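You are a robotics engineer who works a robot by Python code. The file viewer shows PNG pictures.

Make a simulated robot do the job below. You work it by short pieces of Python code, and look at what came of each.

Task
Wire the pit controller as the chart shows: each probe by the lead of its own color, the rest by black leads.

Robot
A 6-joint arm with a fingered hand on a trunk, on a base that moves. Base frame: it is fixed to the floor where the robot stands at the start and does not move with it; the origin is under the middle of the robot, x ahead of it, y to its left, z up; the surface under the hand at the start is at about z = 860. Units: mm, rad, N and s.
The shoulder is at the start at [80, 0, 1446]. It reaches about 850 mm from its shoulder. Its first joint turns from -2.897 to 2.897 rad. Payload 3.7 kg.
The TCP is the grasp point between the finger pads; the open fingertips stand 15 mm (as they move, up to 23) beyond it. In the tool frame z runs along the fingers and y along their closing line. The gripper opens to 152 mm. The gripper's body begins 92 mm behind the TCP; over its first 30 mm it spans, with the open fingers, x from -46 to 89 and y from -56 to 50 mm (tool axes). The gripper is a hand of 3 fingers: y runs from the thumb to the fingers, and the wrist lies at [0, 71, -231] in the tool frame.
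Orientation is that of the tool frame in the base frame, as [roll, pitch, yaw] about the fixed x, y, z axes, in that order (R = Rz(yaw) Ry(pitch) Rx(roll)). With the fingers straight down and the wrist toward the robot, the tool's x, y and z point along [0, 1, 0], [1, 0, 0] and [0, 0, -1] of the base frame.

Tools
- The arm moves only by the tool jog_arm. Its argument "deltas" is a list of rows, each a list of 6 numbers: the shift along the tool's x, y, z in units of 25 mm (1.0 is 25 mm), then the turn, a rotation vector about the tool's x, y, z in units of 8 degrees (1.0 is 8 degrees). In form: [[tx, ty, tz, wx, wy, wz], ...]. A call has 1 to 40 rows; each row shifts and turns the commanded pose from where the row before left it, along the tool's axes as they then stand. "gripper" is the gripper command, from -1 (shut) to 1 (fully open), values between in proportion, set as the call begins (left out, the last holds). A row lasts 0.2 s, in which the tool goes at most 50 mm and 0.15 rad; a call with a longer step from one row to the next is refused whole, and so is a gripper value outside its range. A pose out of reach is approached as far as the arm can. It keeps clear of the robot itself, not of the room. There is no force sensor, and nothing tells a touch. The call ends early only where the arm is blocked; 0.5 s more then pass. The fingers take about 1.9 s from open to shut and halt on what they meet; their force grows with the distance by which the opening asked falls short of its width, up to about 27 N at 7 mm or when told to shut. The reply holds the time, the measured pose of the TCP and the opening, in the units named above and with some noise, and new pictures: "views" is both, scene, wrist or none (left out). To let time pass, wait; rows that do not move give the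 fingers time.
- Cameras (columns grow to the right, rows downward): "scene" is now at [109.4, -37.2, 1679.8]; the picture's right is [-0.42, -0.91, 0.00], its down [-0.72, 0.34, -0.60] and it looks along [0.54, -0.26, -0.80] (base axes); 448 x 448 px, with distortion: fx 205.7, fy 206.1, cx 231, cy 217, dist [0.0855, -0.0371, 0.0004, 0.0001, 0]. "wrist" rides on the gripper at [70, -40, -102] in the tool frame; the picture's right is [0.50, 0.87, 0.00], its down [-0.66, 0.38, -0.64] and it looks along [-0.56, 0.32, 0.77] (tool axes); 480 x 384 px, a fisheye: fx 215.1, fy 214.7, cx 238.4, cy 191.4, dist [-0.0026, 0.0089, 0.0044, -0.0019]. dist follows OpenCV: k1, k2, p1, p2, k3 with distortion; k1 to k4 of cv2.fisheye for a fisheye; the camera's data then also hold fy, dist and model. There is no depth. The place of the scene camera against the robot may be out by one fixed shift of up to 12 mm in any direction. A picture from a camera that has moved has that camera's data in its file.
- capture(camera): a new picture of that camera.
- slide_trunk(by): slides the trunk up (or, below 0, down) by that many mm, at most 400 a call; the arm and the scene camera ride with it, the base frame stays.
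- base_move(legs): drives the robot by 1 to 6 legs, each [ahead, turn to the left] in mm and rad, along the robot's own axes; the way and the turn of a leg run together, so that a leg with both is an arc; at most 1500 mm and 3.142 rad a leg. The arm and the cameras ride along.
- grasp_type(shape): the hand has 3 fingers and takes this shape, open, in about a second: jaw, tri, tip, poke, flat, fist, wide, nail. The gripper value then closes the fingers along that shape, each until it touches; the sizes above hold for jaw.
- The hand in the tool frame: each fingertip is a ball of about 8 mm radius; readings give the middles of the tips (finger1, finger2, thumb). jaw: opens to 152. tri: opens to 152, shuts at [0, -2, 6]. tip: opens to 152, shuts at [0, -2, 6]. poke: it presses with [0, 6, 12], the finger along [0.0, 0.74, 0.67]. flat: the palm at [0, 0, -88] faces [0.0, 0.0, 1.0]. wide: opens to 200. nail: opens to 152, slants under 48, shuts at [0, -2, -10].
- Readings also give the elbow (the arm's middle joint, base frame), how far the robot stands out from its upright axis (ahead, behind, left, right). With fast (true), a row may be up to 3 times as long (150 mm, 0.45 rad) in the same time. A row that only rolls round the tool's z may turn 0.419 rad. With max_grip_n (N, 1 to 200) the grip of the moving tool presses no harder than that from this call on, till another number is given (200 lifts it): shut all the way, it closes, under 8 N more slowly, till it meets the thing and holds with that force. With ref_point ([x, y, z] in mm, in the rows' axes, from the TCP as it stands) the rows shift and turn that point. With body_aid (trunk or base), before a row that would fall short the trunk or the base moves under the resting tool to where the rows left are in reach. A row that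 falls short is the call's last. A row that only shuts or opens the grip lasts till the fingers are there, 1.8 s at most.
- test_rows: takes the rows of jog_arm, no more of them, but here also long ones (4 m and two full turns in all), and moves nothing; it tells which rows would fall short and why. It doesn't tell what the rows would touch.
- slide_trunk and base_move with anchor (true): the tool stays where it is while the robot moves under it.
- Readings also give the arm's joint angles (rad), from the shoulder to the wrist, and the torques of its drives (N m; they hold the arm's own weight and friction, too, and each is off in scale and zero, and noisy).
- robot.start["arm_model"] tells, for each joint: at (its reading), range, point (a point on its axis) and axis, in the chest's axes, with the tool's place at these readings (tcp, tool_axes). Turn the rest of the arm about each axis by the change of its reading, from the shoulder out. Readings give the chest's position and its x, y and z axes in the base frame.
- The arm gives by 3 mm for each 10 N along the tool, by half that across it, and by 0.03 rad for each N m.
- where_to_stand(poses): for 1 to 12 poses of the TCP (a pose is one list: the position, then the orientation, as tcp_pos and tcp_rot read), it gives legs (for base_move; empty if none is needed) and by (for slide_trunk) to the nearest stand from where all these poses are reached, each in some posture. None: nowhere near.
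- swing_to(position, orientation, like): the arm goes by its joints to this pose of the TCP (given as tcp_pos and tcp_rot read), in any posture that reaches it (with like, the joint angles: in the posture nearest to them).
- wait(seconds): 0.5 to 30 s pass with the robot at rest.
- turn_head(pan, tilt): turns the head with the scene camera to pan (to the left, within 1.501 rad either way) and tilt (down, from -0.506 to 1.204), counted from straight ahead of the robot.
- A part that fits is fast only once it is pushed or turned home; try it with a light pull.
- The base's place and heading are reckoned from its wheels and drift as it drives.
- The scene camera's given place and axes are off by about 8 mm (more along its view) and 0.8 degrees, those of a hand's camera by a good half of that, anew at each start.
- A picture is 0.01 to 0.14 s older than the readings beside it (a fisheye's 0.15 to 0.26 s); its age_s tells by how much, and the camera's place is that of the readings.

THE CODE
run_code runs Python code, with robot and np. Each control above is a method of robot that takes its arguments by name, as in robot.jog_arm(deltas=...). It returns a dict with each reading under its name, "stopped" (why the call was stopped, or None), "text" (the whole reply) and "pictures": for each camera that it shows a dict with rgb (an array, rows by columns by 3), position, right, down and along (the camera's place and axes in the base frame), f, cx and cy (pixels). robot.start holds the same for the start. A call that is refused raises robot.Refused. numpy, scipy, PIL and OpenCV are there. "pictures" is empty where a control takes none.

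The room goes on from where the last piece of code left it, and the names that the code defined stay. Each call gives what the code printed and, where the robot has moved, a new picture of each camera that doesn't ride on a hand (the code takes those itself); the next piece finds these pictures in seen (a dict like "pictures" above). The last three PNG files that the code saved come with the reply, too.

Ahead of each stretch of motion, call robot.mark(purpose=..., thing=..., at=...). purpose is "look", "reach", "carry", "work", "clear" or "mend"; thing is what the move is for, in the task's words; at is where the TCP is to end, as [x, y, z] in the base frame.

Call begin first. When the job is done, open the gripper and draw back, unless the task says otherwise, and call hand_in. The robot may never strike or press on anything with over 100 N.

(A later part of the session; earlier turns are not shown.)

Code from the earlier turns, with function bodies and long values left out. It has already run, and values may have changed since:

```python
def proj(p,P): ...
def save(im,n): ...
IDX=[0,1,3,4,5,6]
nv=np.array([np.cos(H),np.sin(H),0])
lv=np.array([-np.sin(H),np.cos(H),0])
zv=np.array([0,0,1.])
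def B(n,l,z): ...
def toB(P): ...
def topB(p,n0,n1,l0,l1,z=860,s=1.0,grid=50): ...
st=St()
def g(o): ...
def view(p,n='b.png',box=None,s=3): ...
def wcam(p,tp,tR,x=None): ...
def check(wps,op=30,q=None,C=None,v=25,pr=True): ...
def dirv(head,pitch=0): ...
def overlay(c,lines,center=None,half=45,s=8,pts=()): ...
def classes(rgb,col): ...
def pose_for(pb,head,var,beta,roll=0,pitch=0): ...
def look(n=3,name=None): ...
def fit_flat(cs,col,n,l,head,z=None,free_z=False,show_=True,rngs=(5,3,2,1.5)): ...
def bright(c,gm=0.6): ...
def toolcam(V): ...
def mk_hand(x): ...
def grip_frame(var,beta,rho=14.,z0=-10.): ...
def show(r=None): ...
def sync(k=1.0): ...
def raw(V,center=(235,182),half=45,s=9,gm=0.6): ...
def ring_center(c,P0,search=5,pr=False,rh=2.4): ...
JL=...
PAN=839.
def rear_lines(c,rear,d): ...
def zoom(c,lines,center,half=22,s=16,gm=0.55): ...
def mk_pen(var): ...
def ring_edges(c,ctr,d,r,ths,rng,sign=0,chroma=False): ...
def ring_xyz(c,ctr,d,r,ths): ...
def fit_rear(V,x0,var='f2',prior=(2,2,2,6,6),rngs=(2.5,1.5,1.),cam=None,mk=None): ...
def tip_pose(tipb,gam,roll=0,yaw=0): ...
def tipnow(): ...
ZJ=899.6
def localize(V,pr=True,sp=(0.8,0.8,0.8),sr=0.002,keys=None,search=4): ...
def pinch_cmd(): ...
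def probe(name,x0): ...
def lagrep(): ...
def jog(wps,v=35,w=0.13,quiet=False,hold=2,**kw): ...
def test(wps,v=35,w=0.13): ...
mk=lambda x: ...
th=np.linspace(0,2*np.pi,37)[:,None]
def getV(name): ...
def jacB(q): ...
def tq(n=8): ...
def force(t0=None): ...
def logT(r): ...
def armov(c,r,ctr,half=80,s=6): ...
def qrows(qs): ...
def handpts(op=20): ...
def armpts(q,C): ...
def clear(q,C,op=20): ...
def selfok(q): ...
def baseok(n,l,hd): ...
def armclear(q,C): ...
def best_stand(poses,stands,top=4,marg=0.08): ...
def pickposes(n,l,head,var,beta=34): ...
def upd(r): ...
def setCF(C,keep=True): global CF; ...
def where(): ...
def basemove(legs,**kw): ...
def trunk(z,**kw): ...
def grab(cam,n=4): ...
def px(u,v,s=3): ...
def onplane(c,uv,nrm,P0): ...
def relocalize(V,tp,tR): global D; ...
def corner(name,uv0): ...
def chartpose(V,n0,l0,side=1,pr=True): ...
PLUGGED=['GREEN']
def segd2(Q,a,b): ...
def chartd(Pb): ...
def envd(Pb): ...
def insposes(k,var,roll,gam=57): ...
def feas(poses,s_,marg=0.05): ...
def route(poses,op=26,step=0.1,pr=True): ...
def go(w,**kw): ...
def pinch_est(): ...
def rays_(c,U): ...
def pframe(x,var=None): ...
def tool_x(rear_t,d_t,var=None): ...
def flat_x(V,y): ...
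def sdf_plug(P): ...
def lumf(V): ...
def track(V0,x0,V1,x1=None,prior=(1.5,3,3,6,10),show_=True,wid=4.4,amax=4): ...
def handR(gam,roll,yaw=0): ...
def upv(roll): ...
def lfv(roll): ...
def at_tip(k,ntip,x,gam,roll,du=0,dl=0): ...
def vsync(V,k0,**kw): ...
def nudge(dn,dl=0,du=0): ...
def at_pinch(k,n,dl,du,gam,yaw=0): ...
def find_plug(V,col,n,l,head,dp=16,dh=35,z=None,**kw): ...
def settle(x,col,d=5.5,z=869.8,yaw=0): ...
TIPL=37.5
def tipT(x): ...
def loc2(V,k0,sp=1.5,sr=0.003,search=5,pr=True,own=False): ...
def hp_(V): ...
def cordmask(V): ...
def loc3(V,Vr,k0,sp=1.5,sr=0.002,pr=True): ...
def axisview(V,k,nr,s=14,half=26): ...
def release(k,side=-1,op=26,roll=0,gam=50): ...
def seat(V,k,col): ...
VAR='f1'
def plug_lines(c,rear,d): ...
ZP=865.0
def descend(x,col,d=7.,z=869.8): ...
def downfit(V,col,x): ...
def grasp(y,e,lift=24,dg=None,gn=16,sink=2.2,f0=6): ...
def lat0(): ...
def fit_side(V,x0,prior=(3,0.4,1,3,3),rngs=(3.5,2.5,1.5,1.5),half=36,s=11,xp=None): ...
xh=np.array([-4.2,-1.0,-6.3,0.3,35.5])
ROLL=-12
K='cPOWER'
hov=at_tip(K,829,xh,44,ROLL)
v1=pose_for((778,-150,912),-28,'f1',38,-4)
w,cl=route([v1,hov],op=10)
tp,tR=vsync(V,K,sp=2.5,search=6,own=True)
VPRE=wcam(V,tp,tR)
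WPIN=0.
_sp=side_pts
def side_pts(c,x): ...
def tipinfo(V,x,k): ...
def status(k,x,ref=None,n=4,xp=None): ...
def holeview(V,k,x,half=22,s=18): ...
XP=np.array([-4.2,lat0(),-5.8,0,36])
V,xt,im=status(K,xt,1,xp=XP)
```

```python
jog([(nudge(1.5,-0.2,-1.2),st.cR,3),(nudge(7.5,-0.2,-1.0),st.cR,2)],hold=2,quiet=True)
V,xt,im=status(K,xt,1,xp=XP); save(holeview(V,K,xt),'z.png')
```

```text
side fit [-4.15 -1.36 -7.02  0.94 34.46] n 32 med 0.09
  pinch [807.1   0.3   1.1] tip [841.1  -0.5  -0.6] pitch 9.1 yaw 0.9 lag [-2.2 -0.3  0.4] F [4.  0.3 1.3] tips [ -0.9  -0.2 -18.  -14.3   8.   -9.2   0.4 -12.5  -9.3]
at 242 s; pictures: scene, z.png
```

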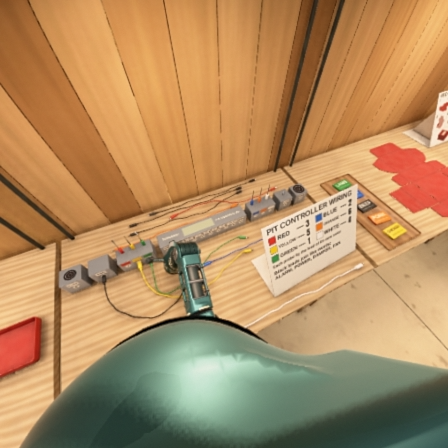

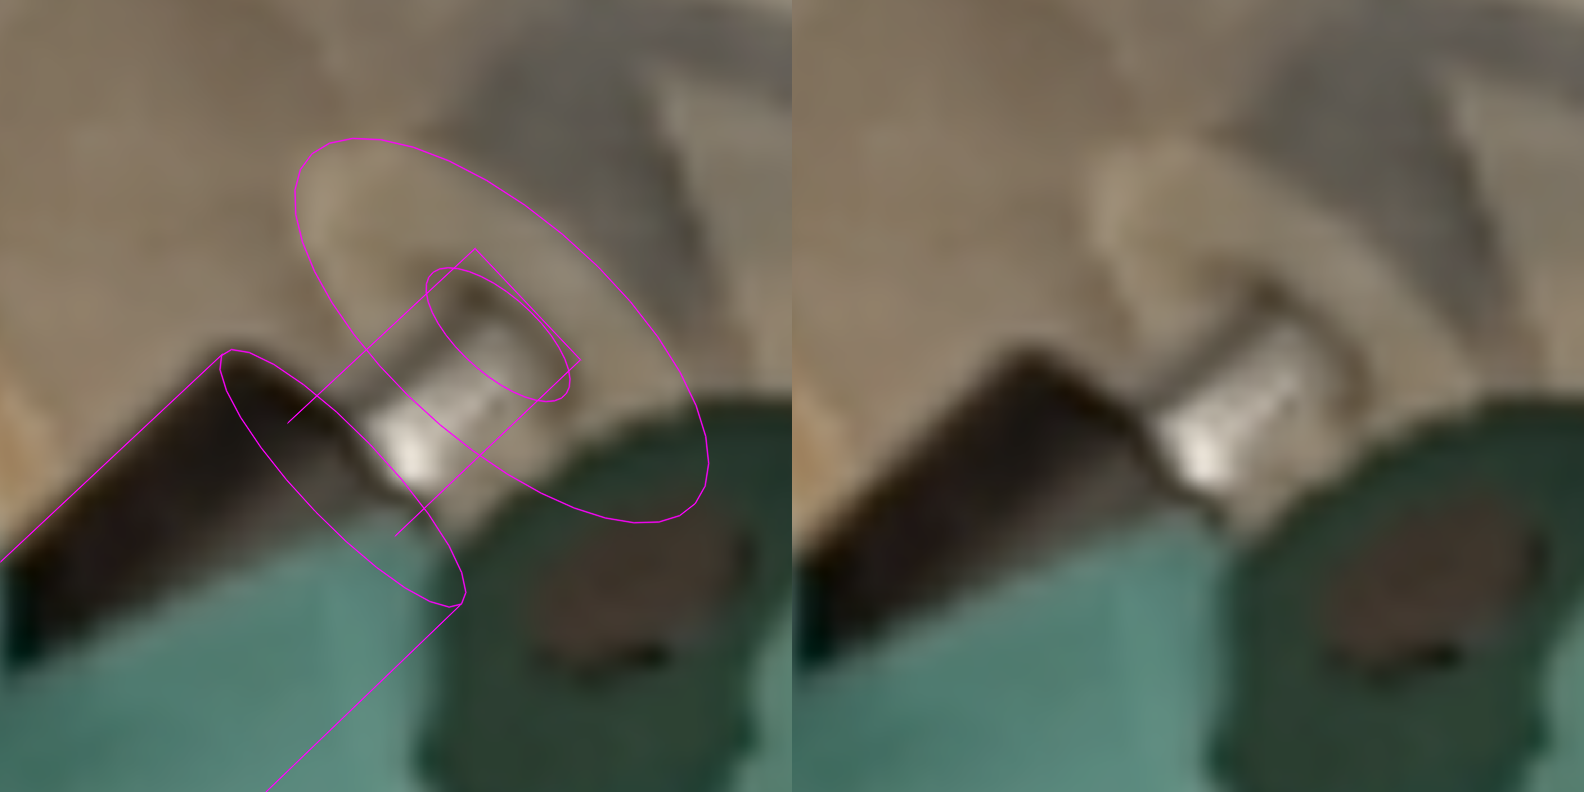

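```python
def sideaxis(V,k,nr,half=36,s=11):
    c=wcam(V,*V['loc']); J=B(PAN,JL[k],ZJ); R0=B(nr,JL[k],ZJ); cir=lambda P,r:P+r*(np.cos(th)*lv+np.sin(th)*zv); ctr=proj(c,R0+14*nv)
    s_=np.cross(nv,R0-c['position']); s_/=np.linalg.norm(s_)
    L=[cir(J,9.2),cir(R0+28*nv,6.1)]+plug_lines(c,R0,nv)[2:4]+[np.array([R0+3.7*sg*s_,R0-10.5*nv+2.8*sg*s_]) for sg in(1,-1)]
    return np.hstack([overlay(bright(c,0.7),L,center=ctr,half=half,s=s),overlay(bright(c,0.7),[np.array([J,J])],center=ctr,half=half,s=s)])
jog([at_pinch(K,811.5,1.0,5.2,55,0.5)+(1.3,)],hold=2,quiet=True)
V,xt2,im=status(K,np.array([-4.1,-1.4,-5.5,0,52]),1,xp=[-4.1,lat0(),-5.5,0,52]); save(sideaxis(V,K,806),'z.png'); save(im,'fit.png')
```

```text
side fit [-3.01 -1.46 -6.34  1.37 51.18] n 29 med 0.08
  pinch [808.    1.1   4.8] tip [842.8   0.1   0.5] pitch 3.4 yaw 0.7 lag [-3.5  0.1 -0.5] F [0.1 0.2 5.1] tips [ -0.9  -0.2 -18.  -14.3   8.   -9.2   0.4 -12.5  -9.3]
at 244 s; pictures: scene, z.png, fit.png
```

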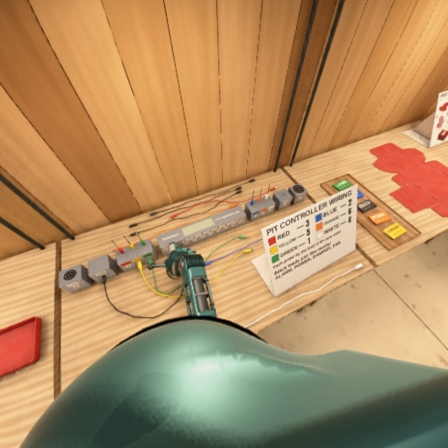

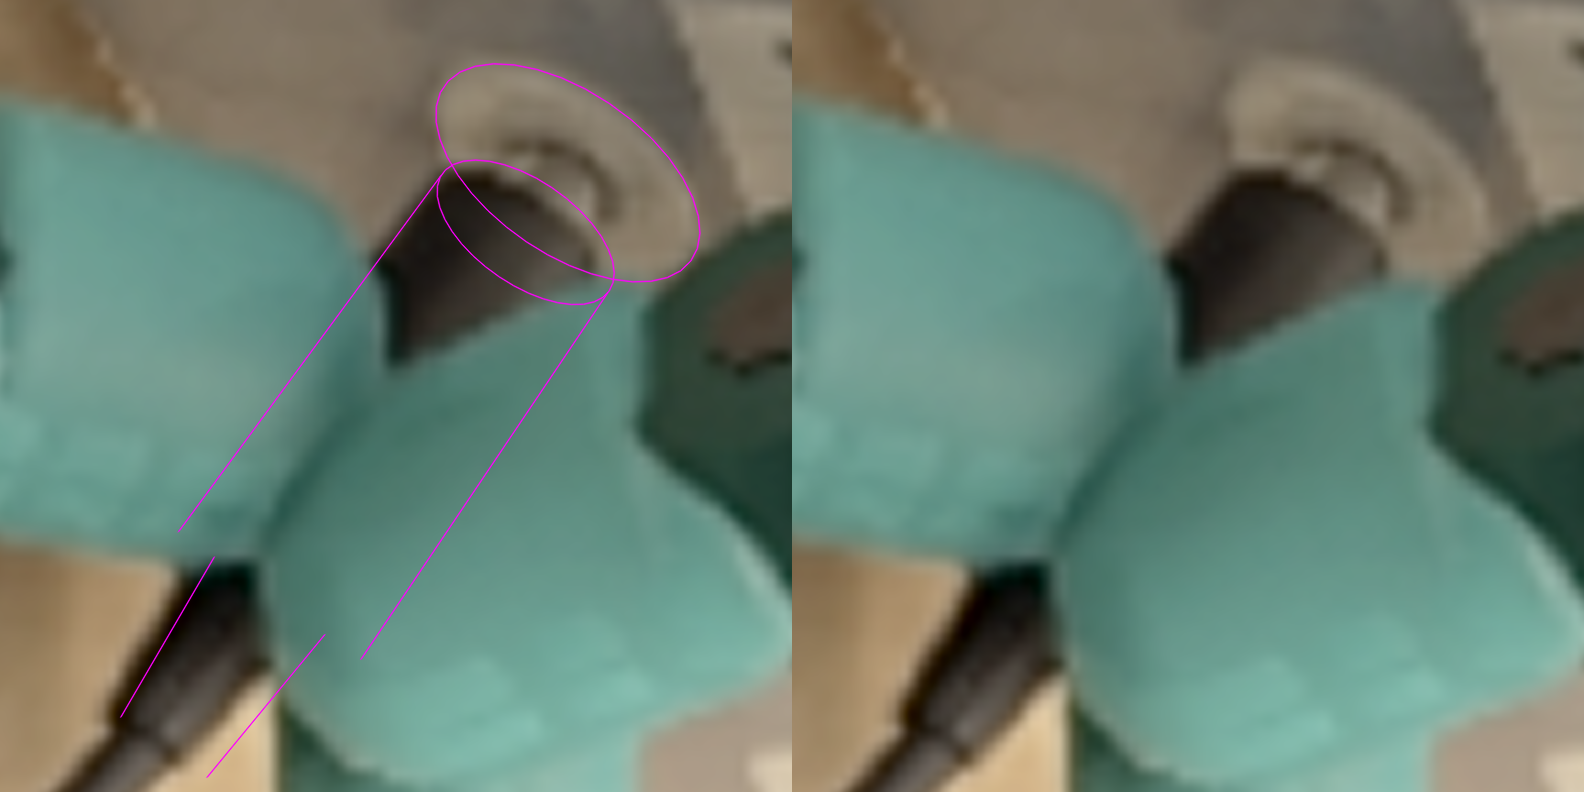

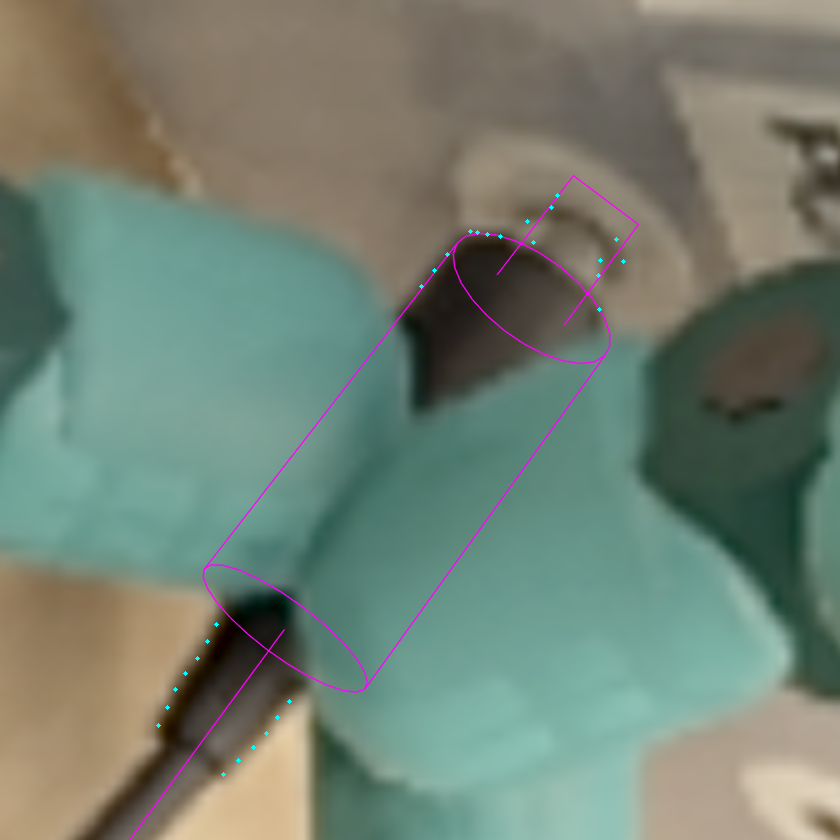

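```python
jog([at_pinch(K,814,1.1,6.6,57,0.5)+(1.5,),at_pinch(K,821,1.1,6.4,57,0.5)+(2.4,)],hold=2,quiet=True,max_grip_n=24)
V,xt2,im=status(K,np.array([-3.5,-1.4,-6.3,0,57]),1,xp=[-3.5,lat0(),-6.3,0,57]); save(sideaxis(V,K,811),'z.png')
```

```text
side fit [-3.08 -1.46 -5.55 -0.1  56.87] n 16 med 0.09
  pinch [814.2   1.6   5.6] tip [848.6  -0.2  -0.1] pitch -0.3 yaw -0.5 lag [-6.8  0.5 -0.9] F [9.6 0.3 1.6] tips [ -6.3  -2.9 -21.9 -14.3   8.   -9.2  -0.7 -13.7 -10.1]
at 246 s; pictures: scene, z.png
```

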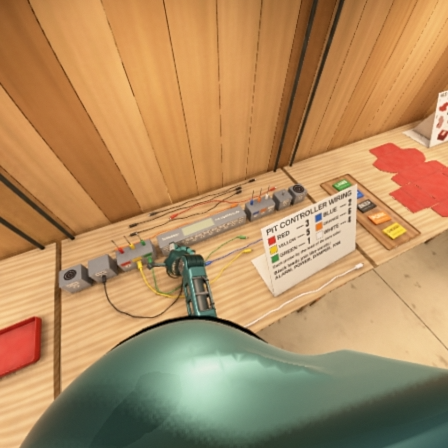

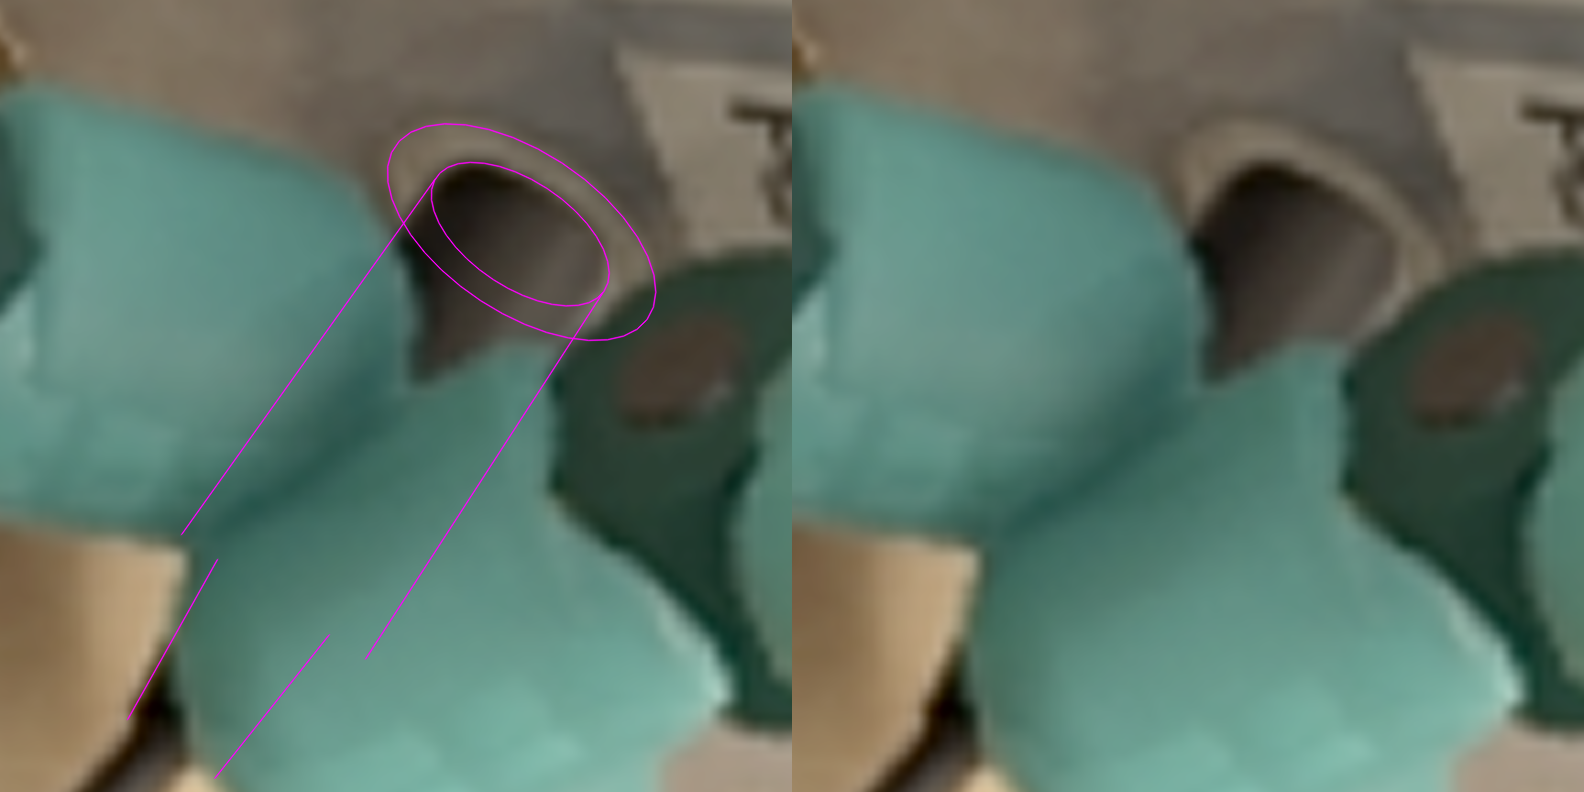

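```python
jog([(nudge(2.5),st.cR,3)],hold=1,quiet=True); st.lag[0]-=2.3
V=release(K,roll=-12,gam=45); PLUGGED.append(K); save(seat(V,K,'black'),'z.png'); view(V,'w.png',s=2)
S=grab('scene',8); save(topB(S,560,880,-480,240,z=865,s=2.2),'t.png')
```

```text
test(9 rows): every row is in reach
t 250.3 pinch [ 790.  -143.7  948.7] fk-cmd [0.  0.8 0.6] [-0.32  0.06  0.07] open 26.4 rho [21.9 22.4 21.4] z [ -9.2 -10.   -9.1] tipz [967.9 949.8 941.8] 
   q [0.284, 0.129, 0.0, 1.696, 0.506, -1.688, 0.393] tq [0.11, 8.67, -0.89, 4.36, 0.47, 0.47, -0.18]
loc2 [ 0.03 -0.58  0.34] [-0.04  0.01  0.16] [('cALARM', [-0.1, -0.0]), ('j1', [0.0, 0.1]), ('j2', [0.1, 0.0]), ('j3', [-0.0, -0.2])]
seat cPOWER rear [ 811.6 -106.7  899.3] sd [0.2 0.2 0.6] med 0.08
at 250 s; pictures: scene, z.png, w.png, t.png
```

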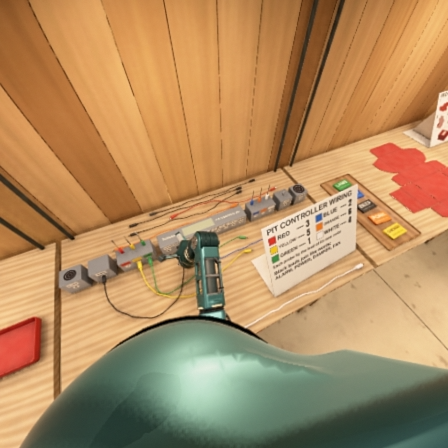

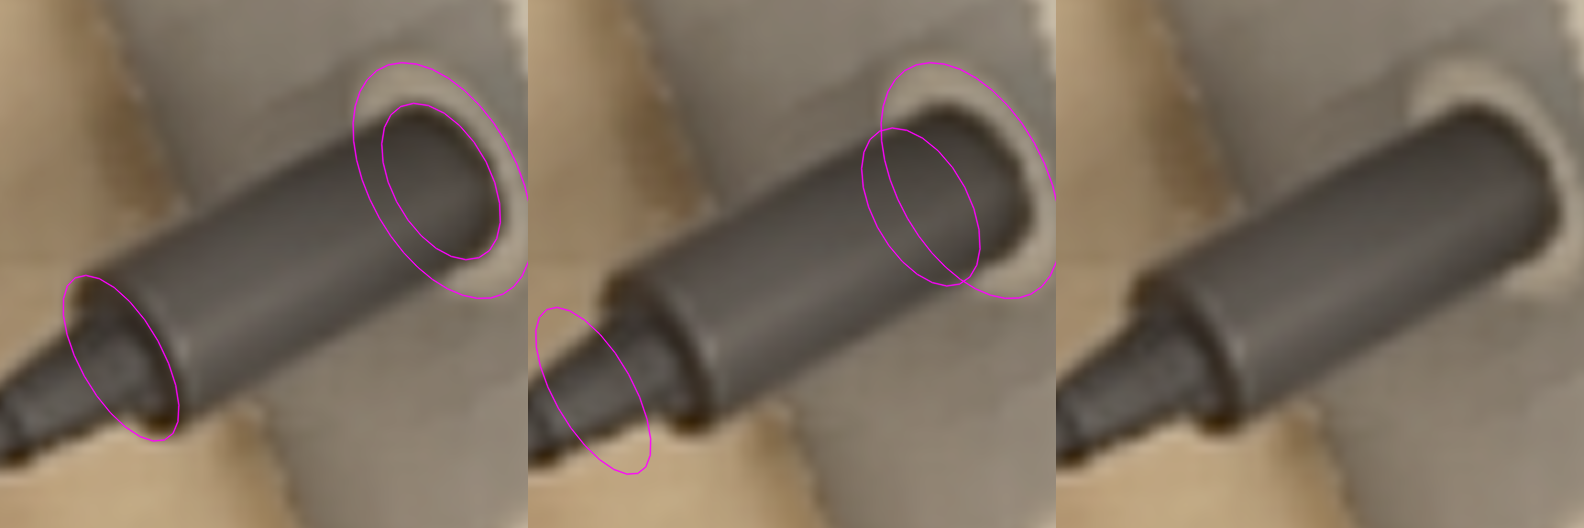

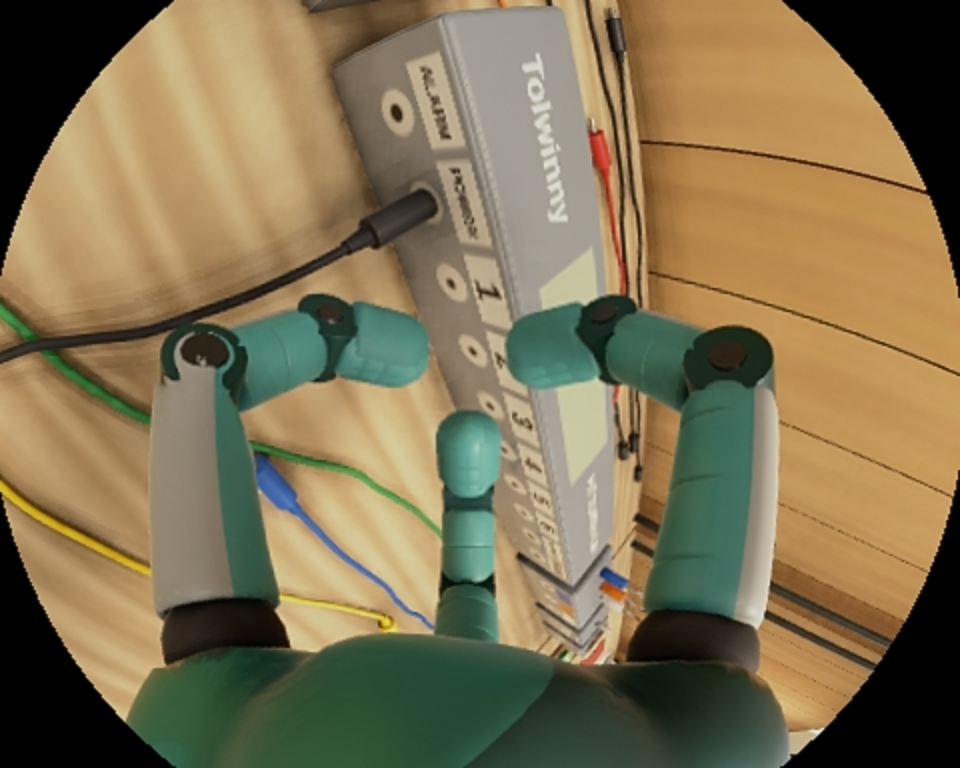

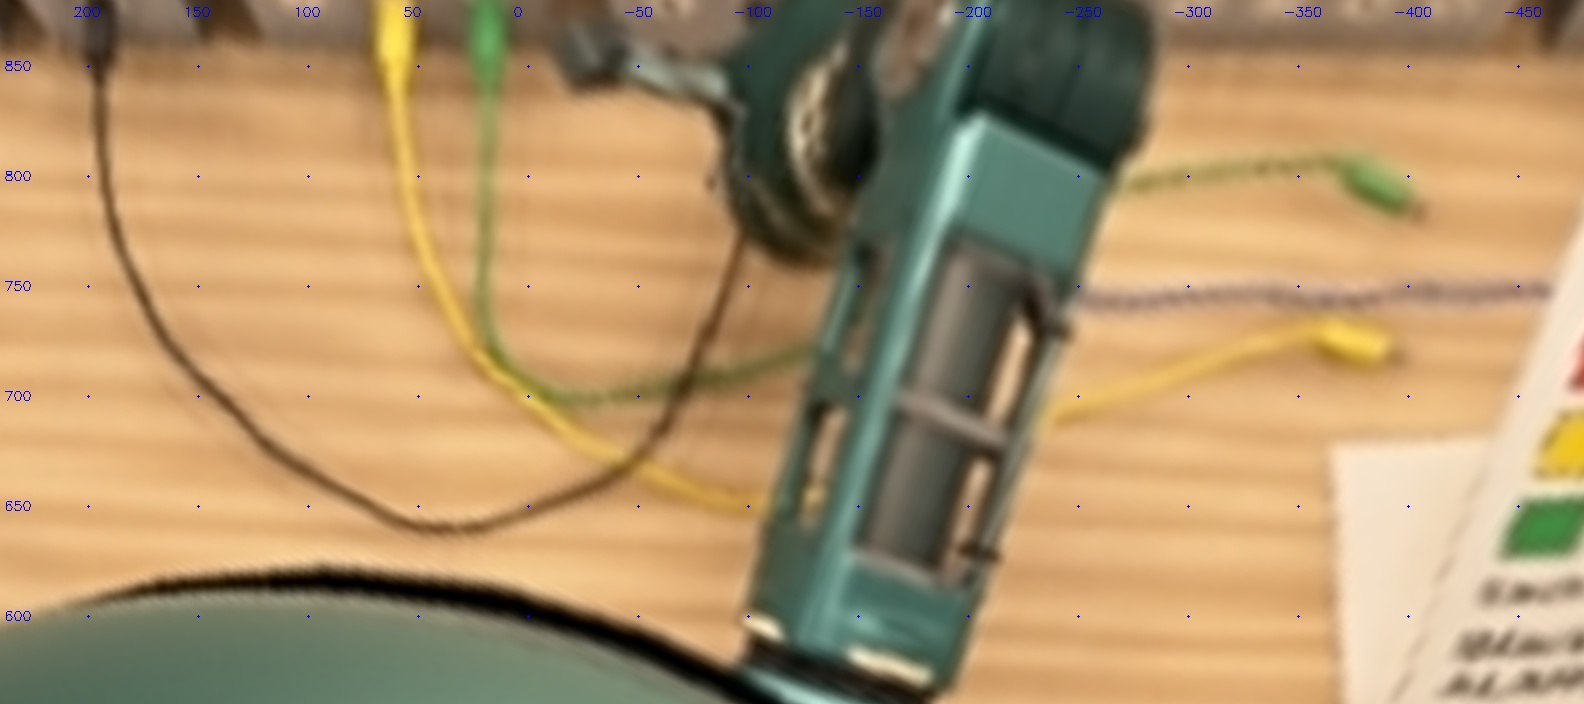

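```python
TIPL=41.5; ROLL=0
pre=pose_for((757,-368,908),-80,'f1',34); v1=pose_for((765,-270,945),-45,'f1',36)
w,cl=route([v1,pre])
robot.mark(purpose='reach',thing='loose plug of the green lead',at=list(map(float,pre[0])))
go(w,hold=3)
V=look(4,'gR'); x=find_plug(V,'green',783,-368,-120,dp=16,dh=24,z=ZP); view(V,'w.png',s=2)
```

```text
rows 15 qend [ 0.54  0.29  0.    1.36  0.28 -1.1   1.66] {'table': 36, 'wall': 267, 'boxes': 24, 'probes': 123, 'chart': 37, 'plugs': 37} selfok True
test(15 rows): every row is in reach
t 254.0 pinch [ 757.8 -368.3  911.2] fk-cmd [ 0.8 -0.3  3.3] [-0.54 -0.29  0.02] open 26.4 rho [21.9 22.4 21.4] z [ -9.2 -10.   -9.1] tipz [926.9 908.6 908.7] 
   q [0.532, 0.286, 0.0, 1.374, 0.274, -1.094, 1.658] tq [-0.42, 10.67, -0.79, 5.85, 0.1, 0.67, -0.18]
coarse [   0.9  785.  -372.  -124. ]
plug green rear n,l,head,z [ 785.1 -370.6 -120.5  865. ] sd [0.16 0.14 0.59 0.01] med 0.15 [25]
at 254 s; pictures: scene, fit.png, w.png
```

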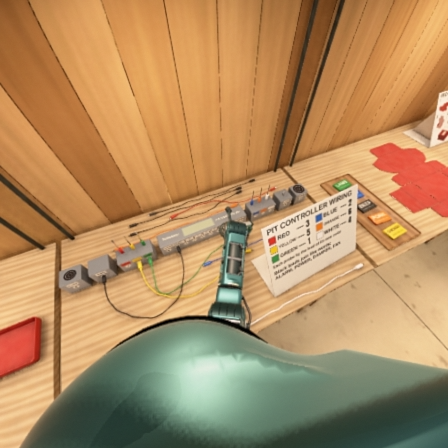

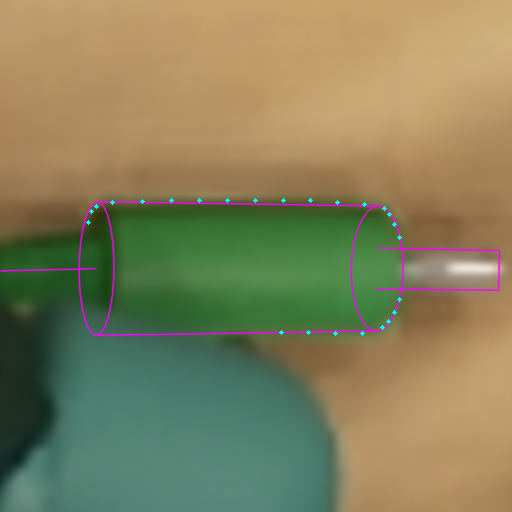

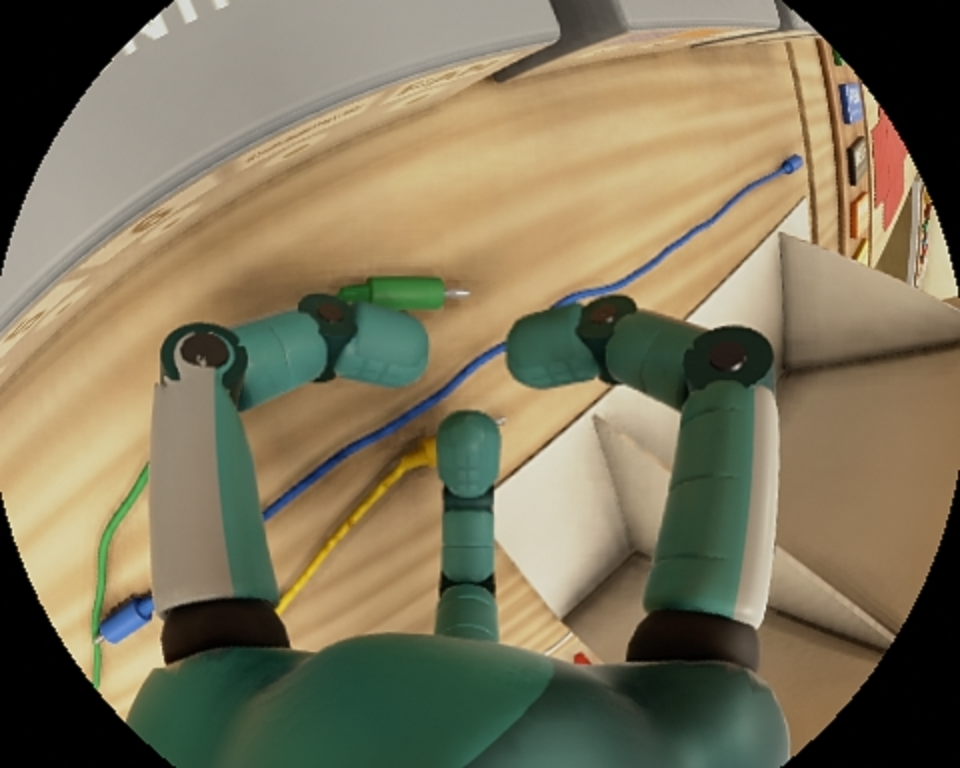

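```python
sync()
w=[pose_for((783.5,-365,885),-68,'f1',34)+(14,),pose_for((783.5,-365,872.8),-68,'f1',34)+(7,),pose_for((772,-369,872.8),-74,'f1',34)+(6,),pose_for((762,-372,872.8),-86,'f1',34)+(6,)]
check(w,op=32)
robot.mark(purpose='work',thing='draw the green plug away from the panel',at=list(map(float,w[-1][0])))
jog(w,hold=3,gripper=g(32))
V=look(4,'gR2'); view(V,'w.png',s=2)
x=find_plug(V,'green',770,-374,-100,dp=12,dh=28,z=ZP)
```

```text
ik err 0.0000 margins [2.31 1.46 1.07 2.43 0.93 1.25] maxstep 0.1 qend [ 0.51  0.34  0.    1.16  0.23 -0.91  1.76] {'table': 0, 'wall': 248, 'boxes': 7, 'probes': 96, 'chart': 36, 'plugs': 169}
t 256.9 pinch [ 761.7 -372.6  872.4] fk-cmd [-0.4 -0.5 -0.4] [ 0.37 -0.19 -0.22] open 31.5 rho [24.8 24.5 24.1] z [-10.5 -10.1 -10.4] tipz [890.5 869.7 870.4] 
   q [0.515, 0.34, 0.0, 1.148, 0.234, -0.906, 1.754] tq [-0.11, 9.91, -0.63, 3.81, 0.18, 0.36, -0.08]
coarse [   0.96  770.   -375.5   -92.  ]
plug green rear n,l,head,z [ 771.  -375.3  -94.   865. ] sd [0.13 0.12 0.43 0.01] med 0.15 [30]
at 257 s; pictures: scene, w.png, fit.png
```

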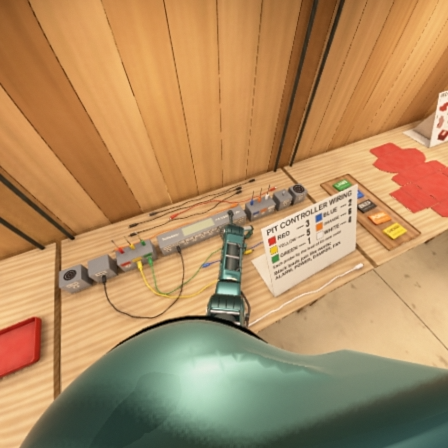

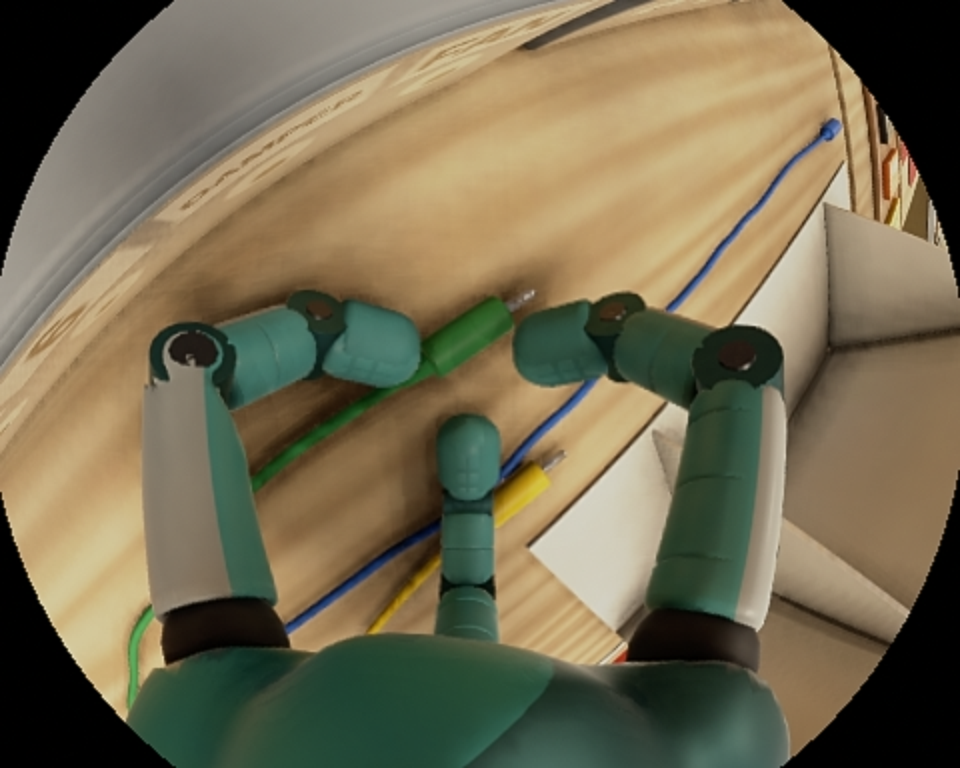

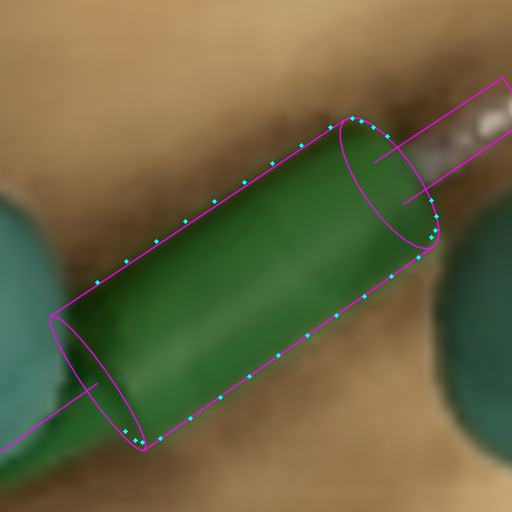

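```python
def settle(x,col,d=7.3,z=869.8,yaw=0,op=25):
    sync(); hd=x[2]; pb=np.array([x[0]+d*np.cos(np.radians(hd)),x[1]+d*np.sin(np.radians(hd))])
    w=[pose_for((*pb,z+2.7),hd+yaw,VAR,34)+(6,),pose_for((*pb,z),hd+yaw,VAR,34)+(3,)]
    check(w,op=op); jog(w,hold=3,gripper=g(op))
    V=look(6,'down'); y,e=downfit(V,col,x); return V,y,e
robot.mark(purpose='reach',thing='loose plug of the green lead',at=list(map(float,st.cp)))
Vd,y,e=settle(x,'green',yaw=1)
if np.abs(e-[7.3,0]).max()<3 and abs(y[2]-x[2])<4:
    V=grasp(y,e,dg=7.3,sink=2.0); WPIN=0.7
    xt,im=fit_side(V,[-5,lat0(),-5.5,0,36],xp=[-5,lat0(),-5,0,36.5],half=44,s=10); save(im,'fit2.png')
```

```text
ik err 0.0002 margins [2.36 1.52 0.99 2.68 1.13 1.08] maxstep 0.09 qend [ 0.5   0.41  0.    1.03  0.13 -0.83  1.92] {'table': -2, 'wall': 250, 'boxes': 1, 'probes': 92, 'chart': 45, 'plugs': 175}
t 258.6 pinch [ 771.7 -382.9  872.2] fk-cmd [ 1.2 -0.4  2.5] [-0.38  0.23  0.08] open 24.5 rho [20.7 20.3 19.8] z [-10.1  -9.9  -9.1] tipz [887.9 870.1 869.7] 
   q [0.49, 0.414, 0.0, 1.026, 0.122, -0.833, 1.929] tq [0.27, 10.17, -0.86, 3.75, 0.11, 0.38, -0.05]
plug green rear n,l,head,z [ 769.9 -375.   -98.3  865.6] sd [0.23 0.38 0.98 0.01] med 0.53 [18]
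pinch ahead of rear 7.6, left 2.9
at 259 s; pictures: scene, fit.png
```

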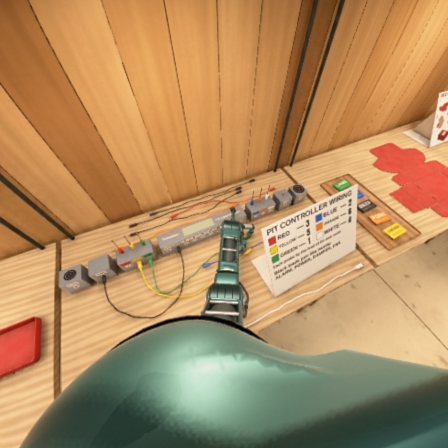

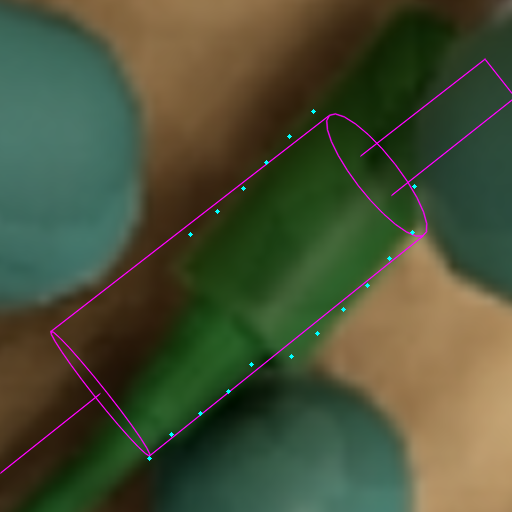

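```python
x=find_plug(Vd,'green',770,-386,-88,dp=8,dh=16,z=865.6)
def settle(x,col,d=7.3,z=869.8,yaw=0,op=25):
    """centre across the plug first, then move along it"""
    sync(); hd=x[2]; u=np.array([np.cos(np.radians(hd)),np.sin(np.radians(hd))]); pb=x[:2]+d*u; al=(pinch_cmd()[:2]-pb)@u
    w=[pose_for((*(pb+al*u),z+3.5),hd+yaw,VAR,34)+(6,),pose_for((*pb,z+3),hd+yaw,VAR,34)+(6,),pose_for((*pb,z),hd+yaw,VAR,34)+(3.1,)]
    check(w,op=op); jog(w,hold=3,gripper=g(op))
    V=look(6,'down'); y,e=downfit(V,col,x); return V,y,e
Vd,y,e=settle(x,'green',op=27)
```

```text
coarse [   0.88  763.5  -379.    -80.  ]
plug green rear n,l,head,z [ 764.7 -374.9  -85.2  865.6] sd [0.24 0.19 0.72 0.01] med 0.07 [16]
ik err 0.0000 margins [2.33 1.52 1.04 2.61 1.1  1.19] maxstep 0.11 qend [ 0.53  0.37  0.    1.1   0.26 -0.89  1.7 ] {'table': -2, 'wall': 252, 'boxes': 5, 'probes': 98, 'chart': 37, 'plugs': 179}
t 260.2 pinch [ 765.2 -382.8  871.7] fk-cmd [-0.2 -0.7  1.8] [ 0.3  -0.01  0.05] open 27.6 rho [21.3 21.9 22.1] z [ -9.6  -8.9 -10.5] tipz [887.  868.5 870. ] 
   q [0.536, 0.372, 0.0, 1.096, 0.262, -0.899, 1.702] tq [-0.21, 7.11, -0.58, 2.09, 0.32, 0.06, 0.17]
plug green rear n,l,head,z [ 764.5 -375.9  -84.3  865.1] sd [0.27 0.24 0.79 0.01] med 0.03 [17]
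pinch ahead of rear 6.9, left -0.1
at 260 s; pictures: scene, fit.png
```

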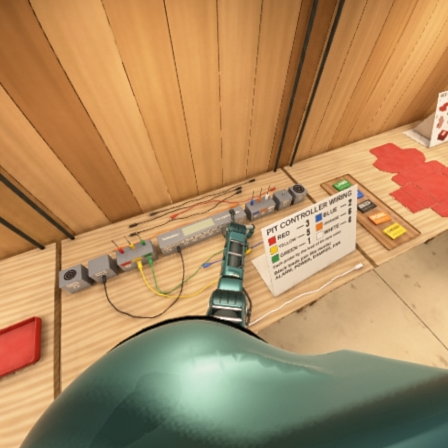

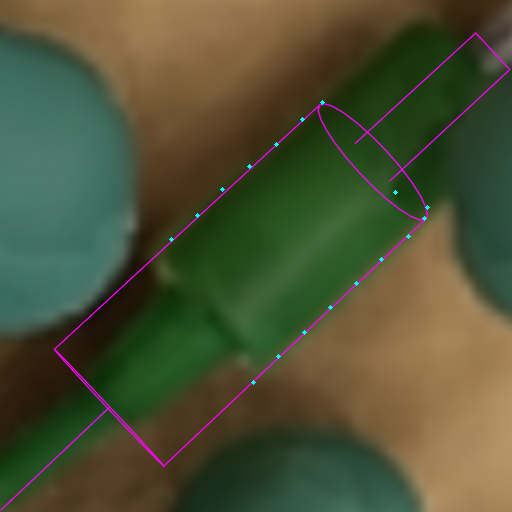

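```python
def find_plug(V,col,n,l,head,dp=16,dh=35,z=None,**kw):
    z=ZP if z is None else z
    p,ign=classes(V['rgb'],col); p=np.where(ign,np.nan,p).astype(np.float32); best=[]
    A=np.array([1.5,5,9,14,19,23,26.5])
    for h in np.arange(head-dh,head+dh+1,4.):
        d=dirv(h); s=np.cross(d,B(n,l,z)-V['position']); s/=np.linalg.norm(s); v=B(n,l,z)-V['position']; cs=abs(d@v)/np.linalg.norm(v); ex=6.1*cs/np.sqrt(1-cs*cs)
        ins=np.array([a*d+r*s for a in A for r in(-4.8,-2.5,0,2.5,4.8)]); outs=np.array([a*d+r*s for a in A for r in(-8,8)])
        ends=np.array([a*d+r*s for a in(-2.5-ex*0.5,-5-ex*0.5,-8-ex*0.5) for r in(-5.3,5.3)]+[a*d+r*s for a in(30+ex,32+ex,34+ex) for r in(-4.3,4.3)])
        N,L=np.meshgrid(np.arange(n-dp,n+dp+.1,1.5),np.arange(l-dp,l+dp+.1,1.5)); R0=N.reshape(-1,1)*nv+L.reshape(-1,1)*lv+z*zv
        def sm(Q,fill):
            u=proj(V,(R0[:,None]+Q[None]).reshape(-1,3)); v=p[np.clip(np.round(u[:,1]).astype(int),0,383),np.clip(np.round(u[:,0]).astype(int),0,479)]
            return np.nan_to_num(v,nan=fill).reshape(len(R0),-1).mean(1)
        sc=sm(ins,0.6)-0.6*sm(outs,0.15)-0.6*sm(ends,0.25); i=sc.argmax(); best.append((sc[i],N.ravel()[i],L.ravel()[i],h))
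    b=max(best); print('coarse',np.round(b,2))
    return fit_flat(V,col,b[1],b[2],b[3],z=z,rngs=(3,2,1.5),**kw)
x=find_plug(Vd,'green',765,-384,-85,dp=10,dh=12,z=865.1)
```

```text
coarse [   0.83  765.5  -386.5   -85.  ]
plug green rear n,l,head,z [ 765.6 -385.9  -84.3  865.1] sd [0.13 0.11 0.49 0.01] med 0.06 [24]
at 260 s; pictures: fit.png
```

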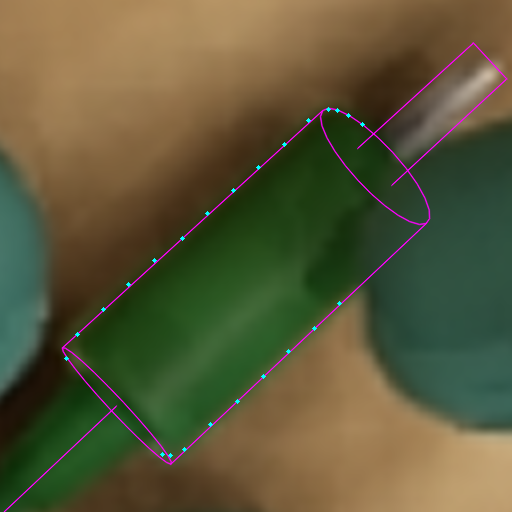

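```python
y,e=downfit(Vd,'green',x)
V=grasp(y,e,dg=7.3,sink=2.0); WPIN=0.7
xt,im=fit_side(V,[-5,lat0(),-5.5,0,36],xp=[-5,lat0(),-5,0,36.5],half=44,s=10); save(im,'fit2.png'); print(lat0())
```

```text
plug green rear n,l,head,z [ 765.5 -385.9  -84.3  865.1] sd [0.13 0.11 0.49 0.01] med 0.06 [24]
pinch ahead of rear -3.1, left -0.1
closed 13.1 [  8.5   4.2 -12.  -12.6   8.6 -11.    0.1 -15.  -11.3] [ 765.9 -392.   869.9]
lifted 13.2
t 265.2 pinch [ 764.4 -391.3  890.2] fk-cmd [-2.   1.2 -3.6] [0.23 0.06 0.11] open 11.3 rho [ 6.4 15.2 14.2] z [-14.8 -10.1 -10. ] tipz [901.6 889.6 890.3] 
   q [0.553, 0.37, 0.0, 1.171, 0.258, -0.974, 1.702] tq [-0.4, 12.19, -0.52, 5.18, 0.1, 0.75, -0.19]
side fit [-4.65 -0.19 -4.63  0.87 33.9 ] n 41 med 0.24
-0.15730854637602043
at 265 s; pictures: scene, fit.png, fit2.png
```

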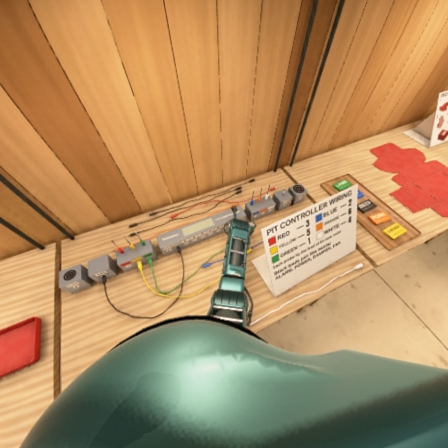

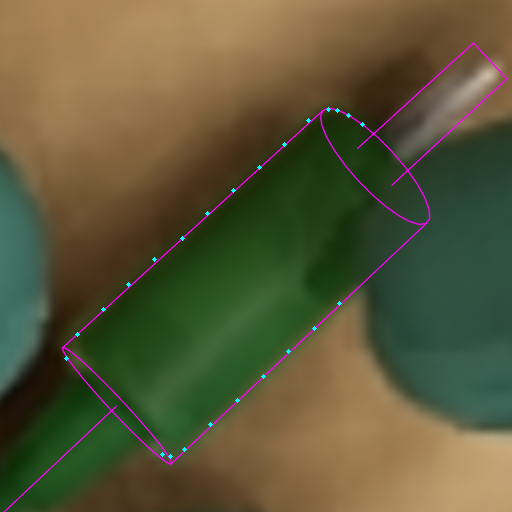

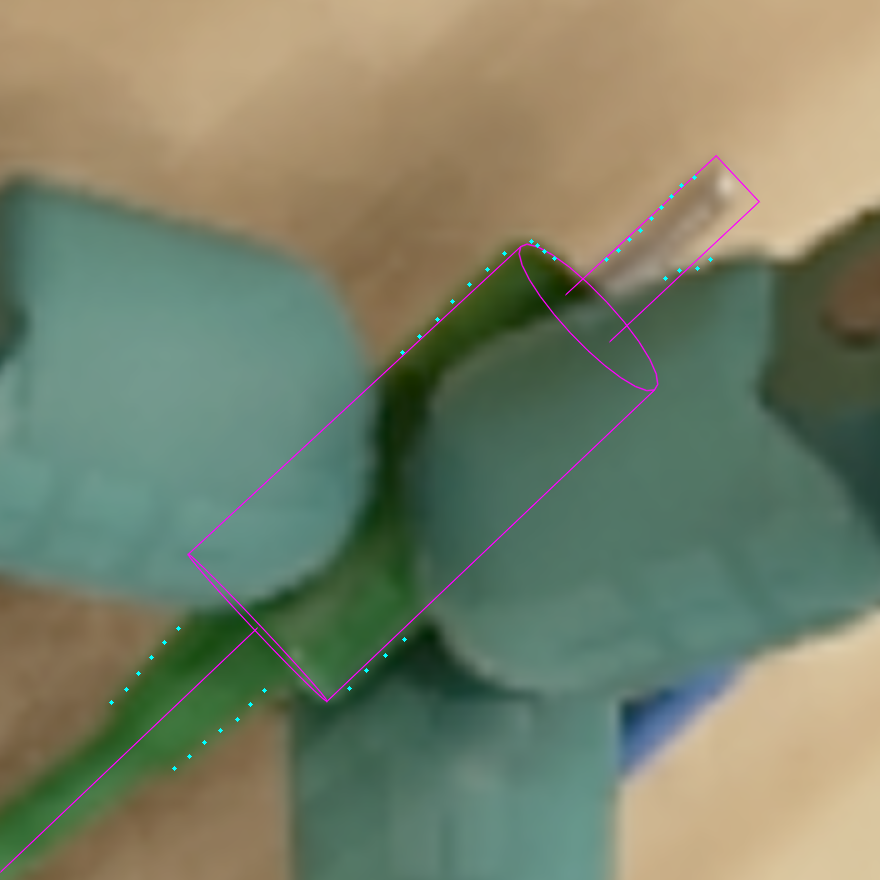

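```python
xh=xt.copy(); ROLL=29; K='j1'; XP=np.array([xt[0],lat0(),-4.8,0,35.5])
hov=at_tip(K,829,xh,44,ROLL)
v0=pose_for((755,-370,935),-78,'f1',34); v1=pose_for((715,-215,975),-30,'f1',38,8); v2=pose_for((765,-150,925),0,'f1',43,26)
w,cl=route([v0,v1,v2,hov],op=10)
robot.mark(purpose='carry',thing='green lead plug to jack 1',at=list(map(float,hov[0])))
go(w,hold=3)
V=look(5,'pre'); tp,tR=vsync(V,K,sp=2.5,search=6,own=True); VPRE=wcam(V,tp,tR); view(V,'w.png',s=2); WPIN=0.
xt,im=fit_side(V,xh,xp=XP,half=44,s=10); save(im,'fit.png'); V['loc']=(tp,tR); tipinfo(V,xt,K)
```

```text
rows 18 qend [ 0.54  0.3   0.    1.03  1.11 -1.66  0.28] {'table': 10, 'wall': 262, 'boxes': 13, 'probes': 111, 'chart': 29, 'plugs': 12} selfok True
test(18 rows): every row is in reach
t 269.9 pinch [ 789.7 -141.4  895.2] fk-cmd [-2.2  1.1 -2.8] [0.23 0.23 0.16] open 10.8 rho [ 8.1 13.9 14.2] z [-12.3 -11.3 -10. ] tipz [906.  890.3 901.5] 
   q [0.541, 0.3, 0.0, 1.019, 1.11, -1.656, 0.267] tq [-0.71, 10.19, -0.73, 4.45, 1.0, -0.15, -0.21]
loc2 [-0.32 -0.79  0.86] [-0.04  0.01  0.08] [('cALARM', [-0.1, 0.1]), ('j1', [0.0, -0.0])]
base [ 264.8  -86.9 1445.5] hd -0.6
side fit [-4.3  -0.45 -3.78  4.91 39.95] n 34 med 0.12
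tip [826.66   2.02  -5.06] sight [ 0.46 -0.48 -0.75] dir [4.1 3.7]
at 270 s; pictures: scene, w.png, fit.png
```

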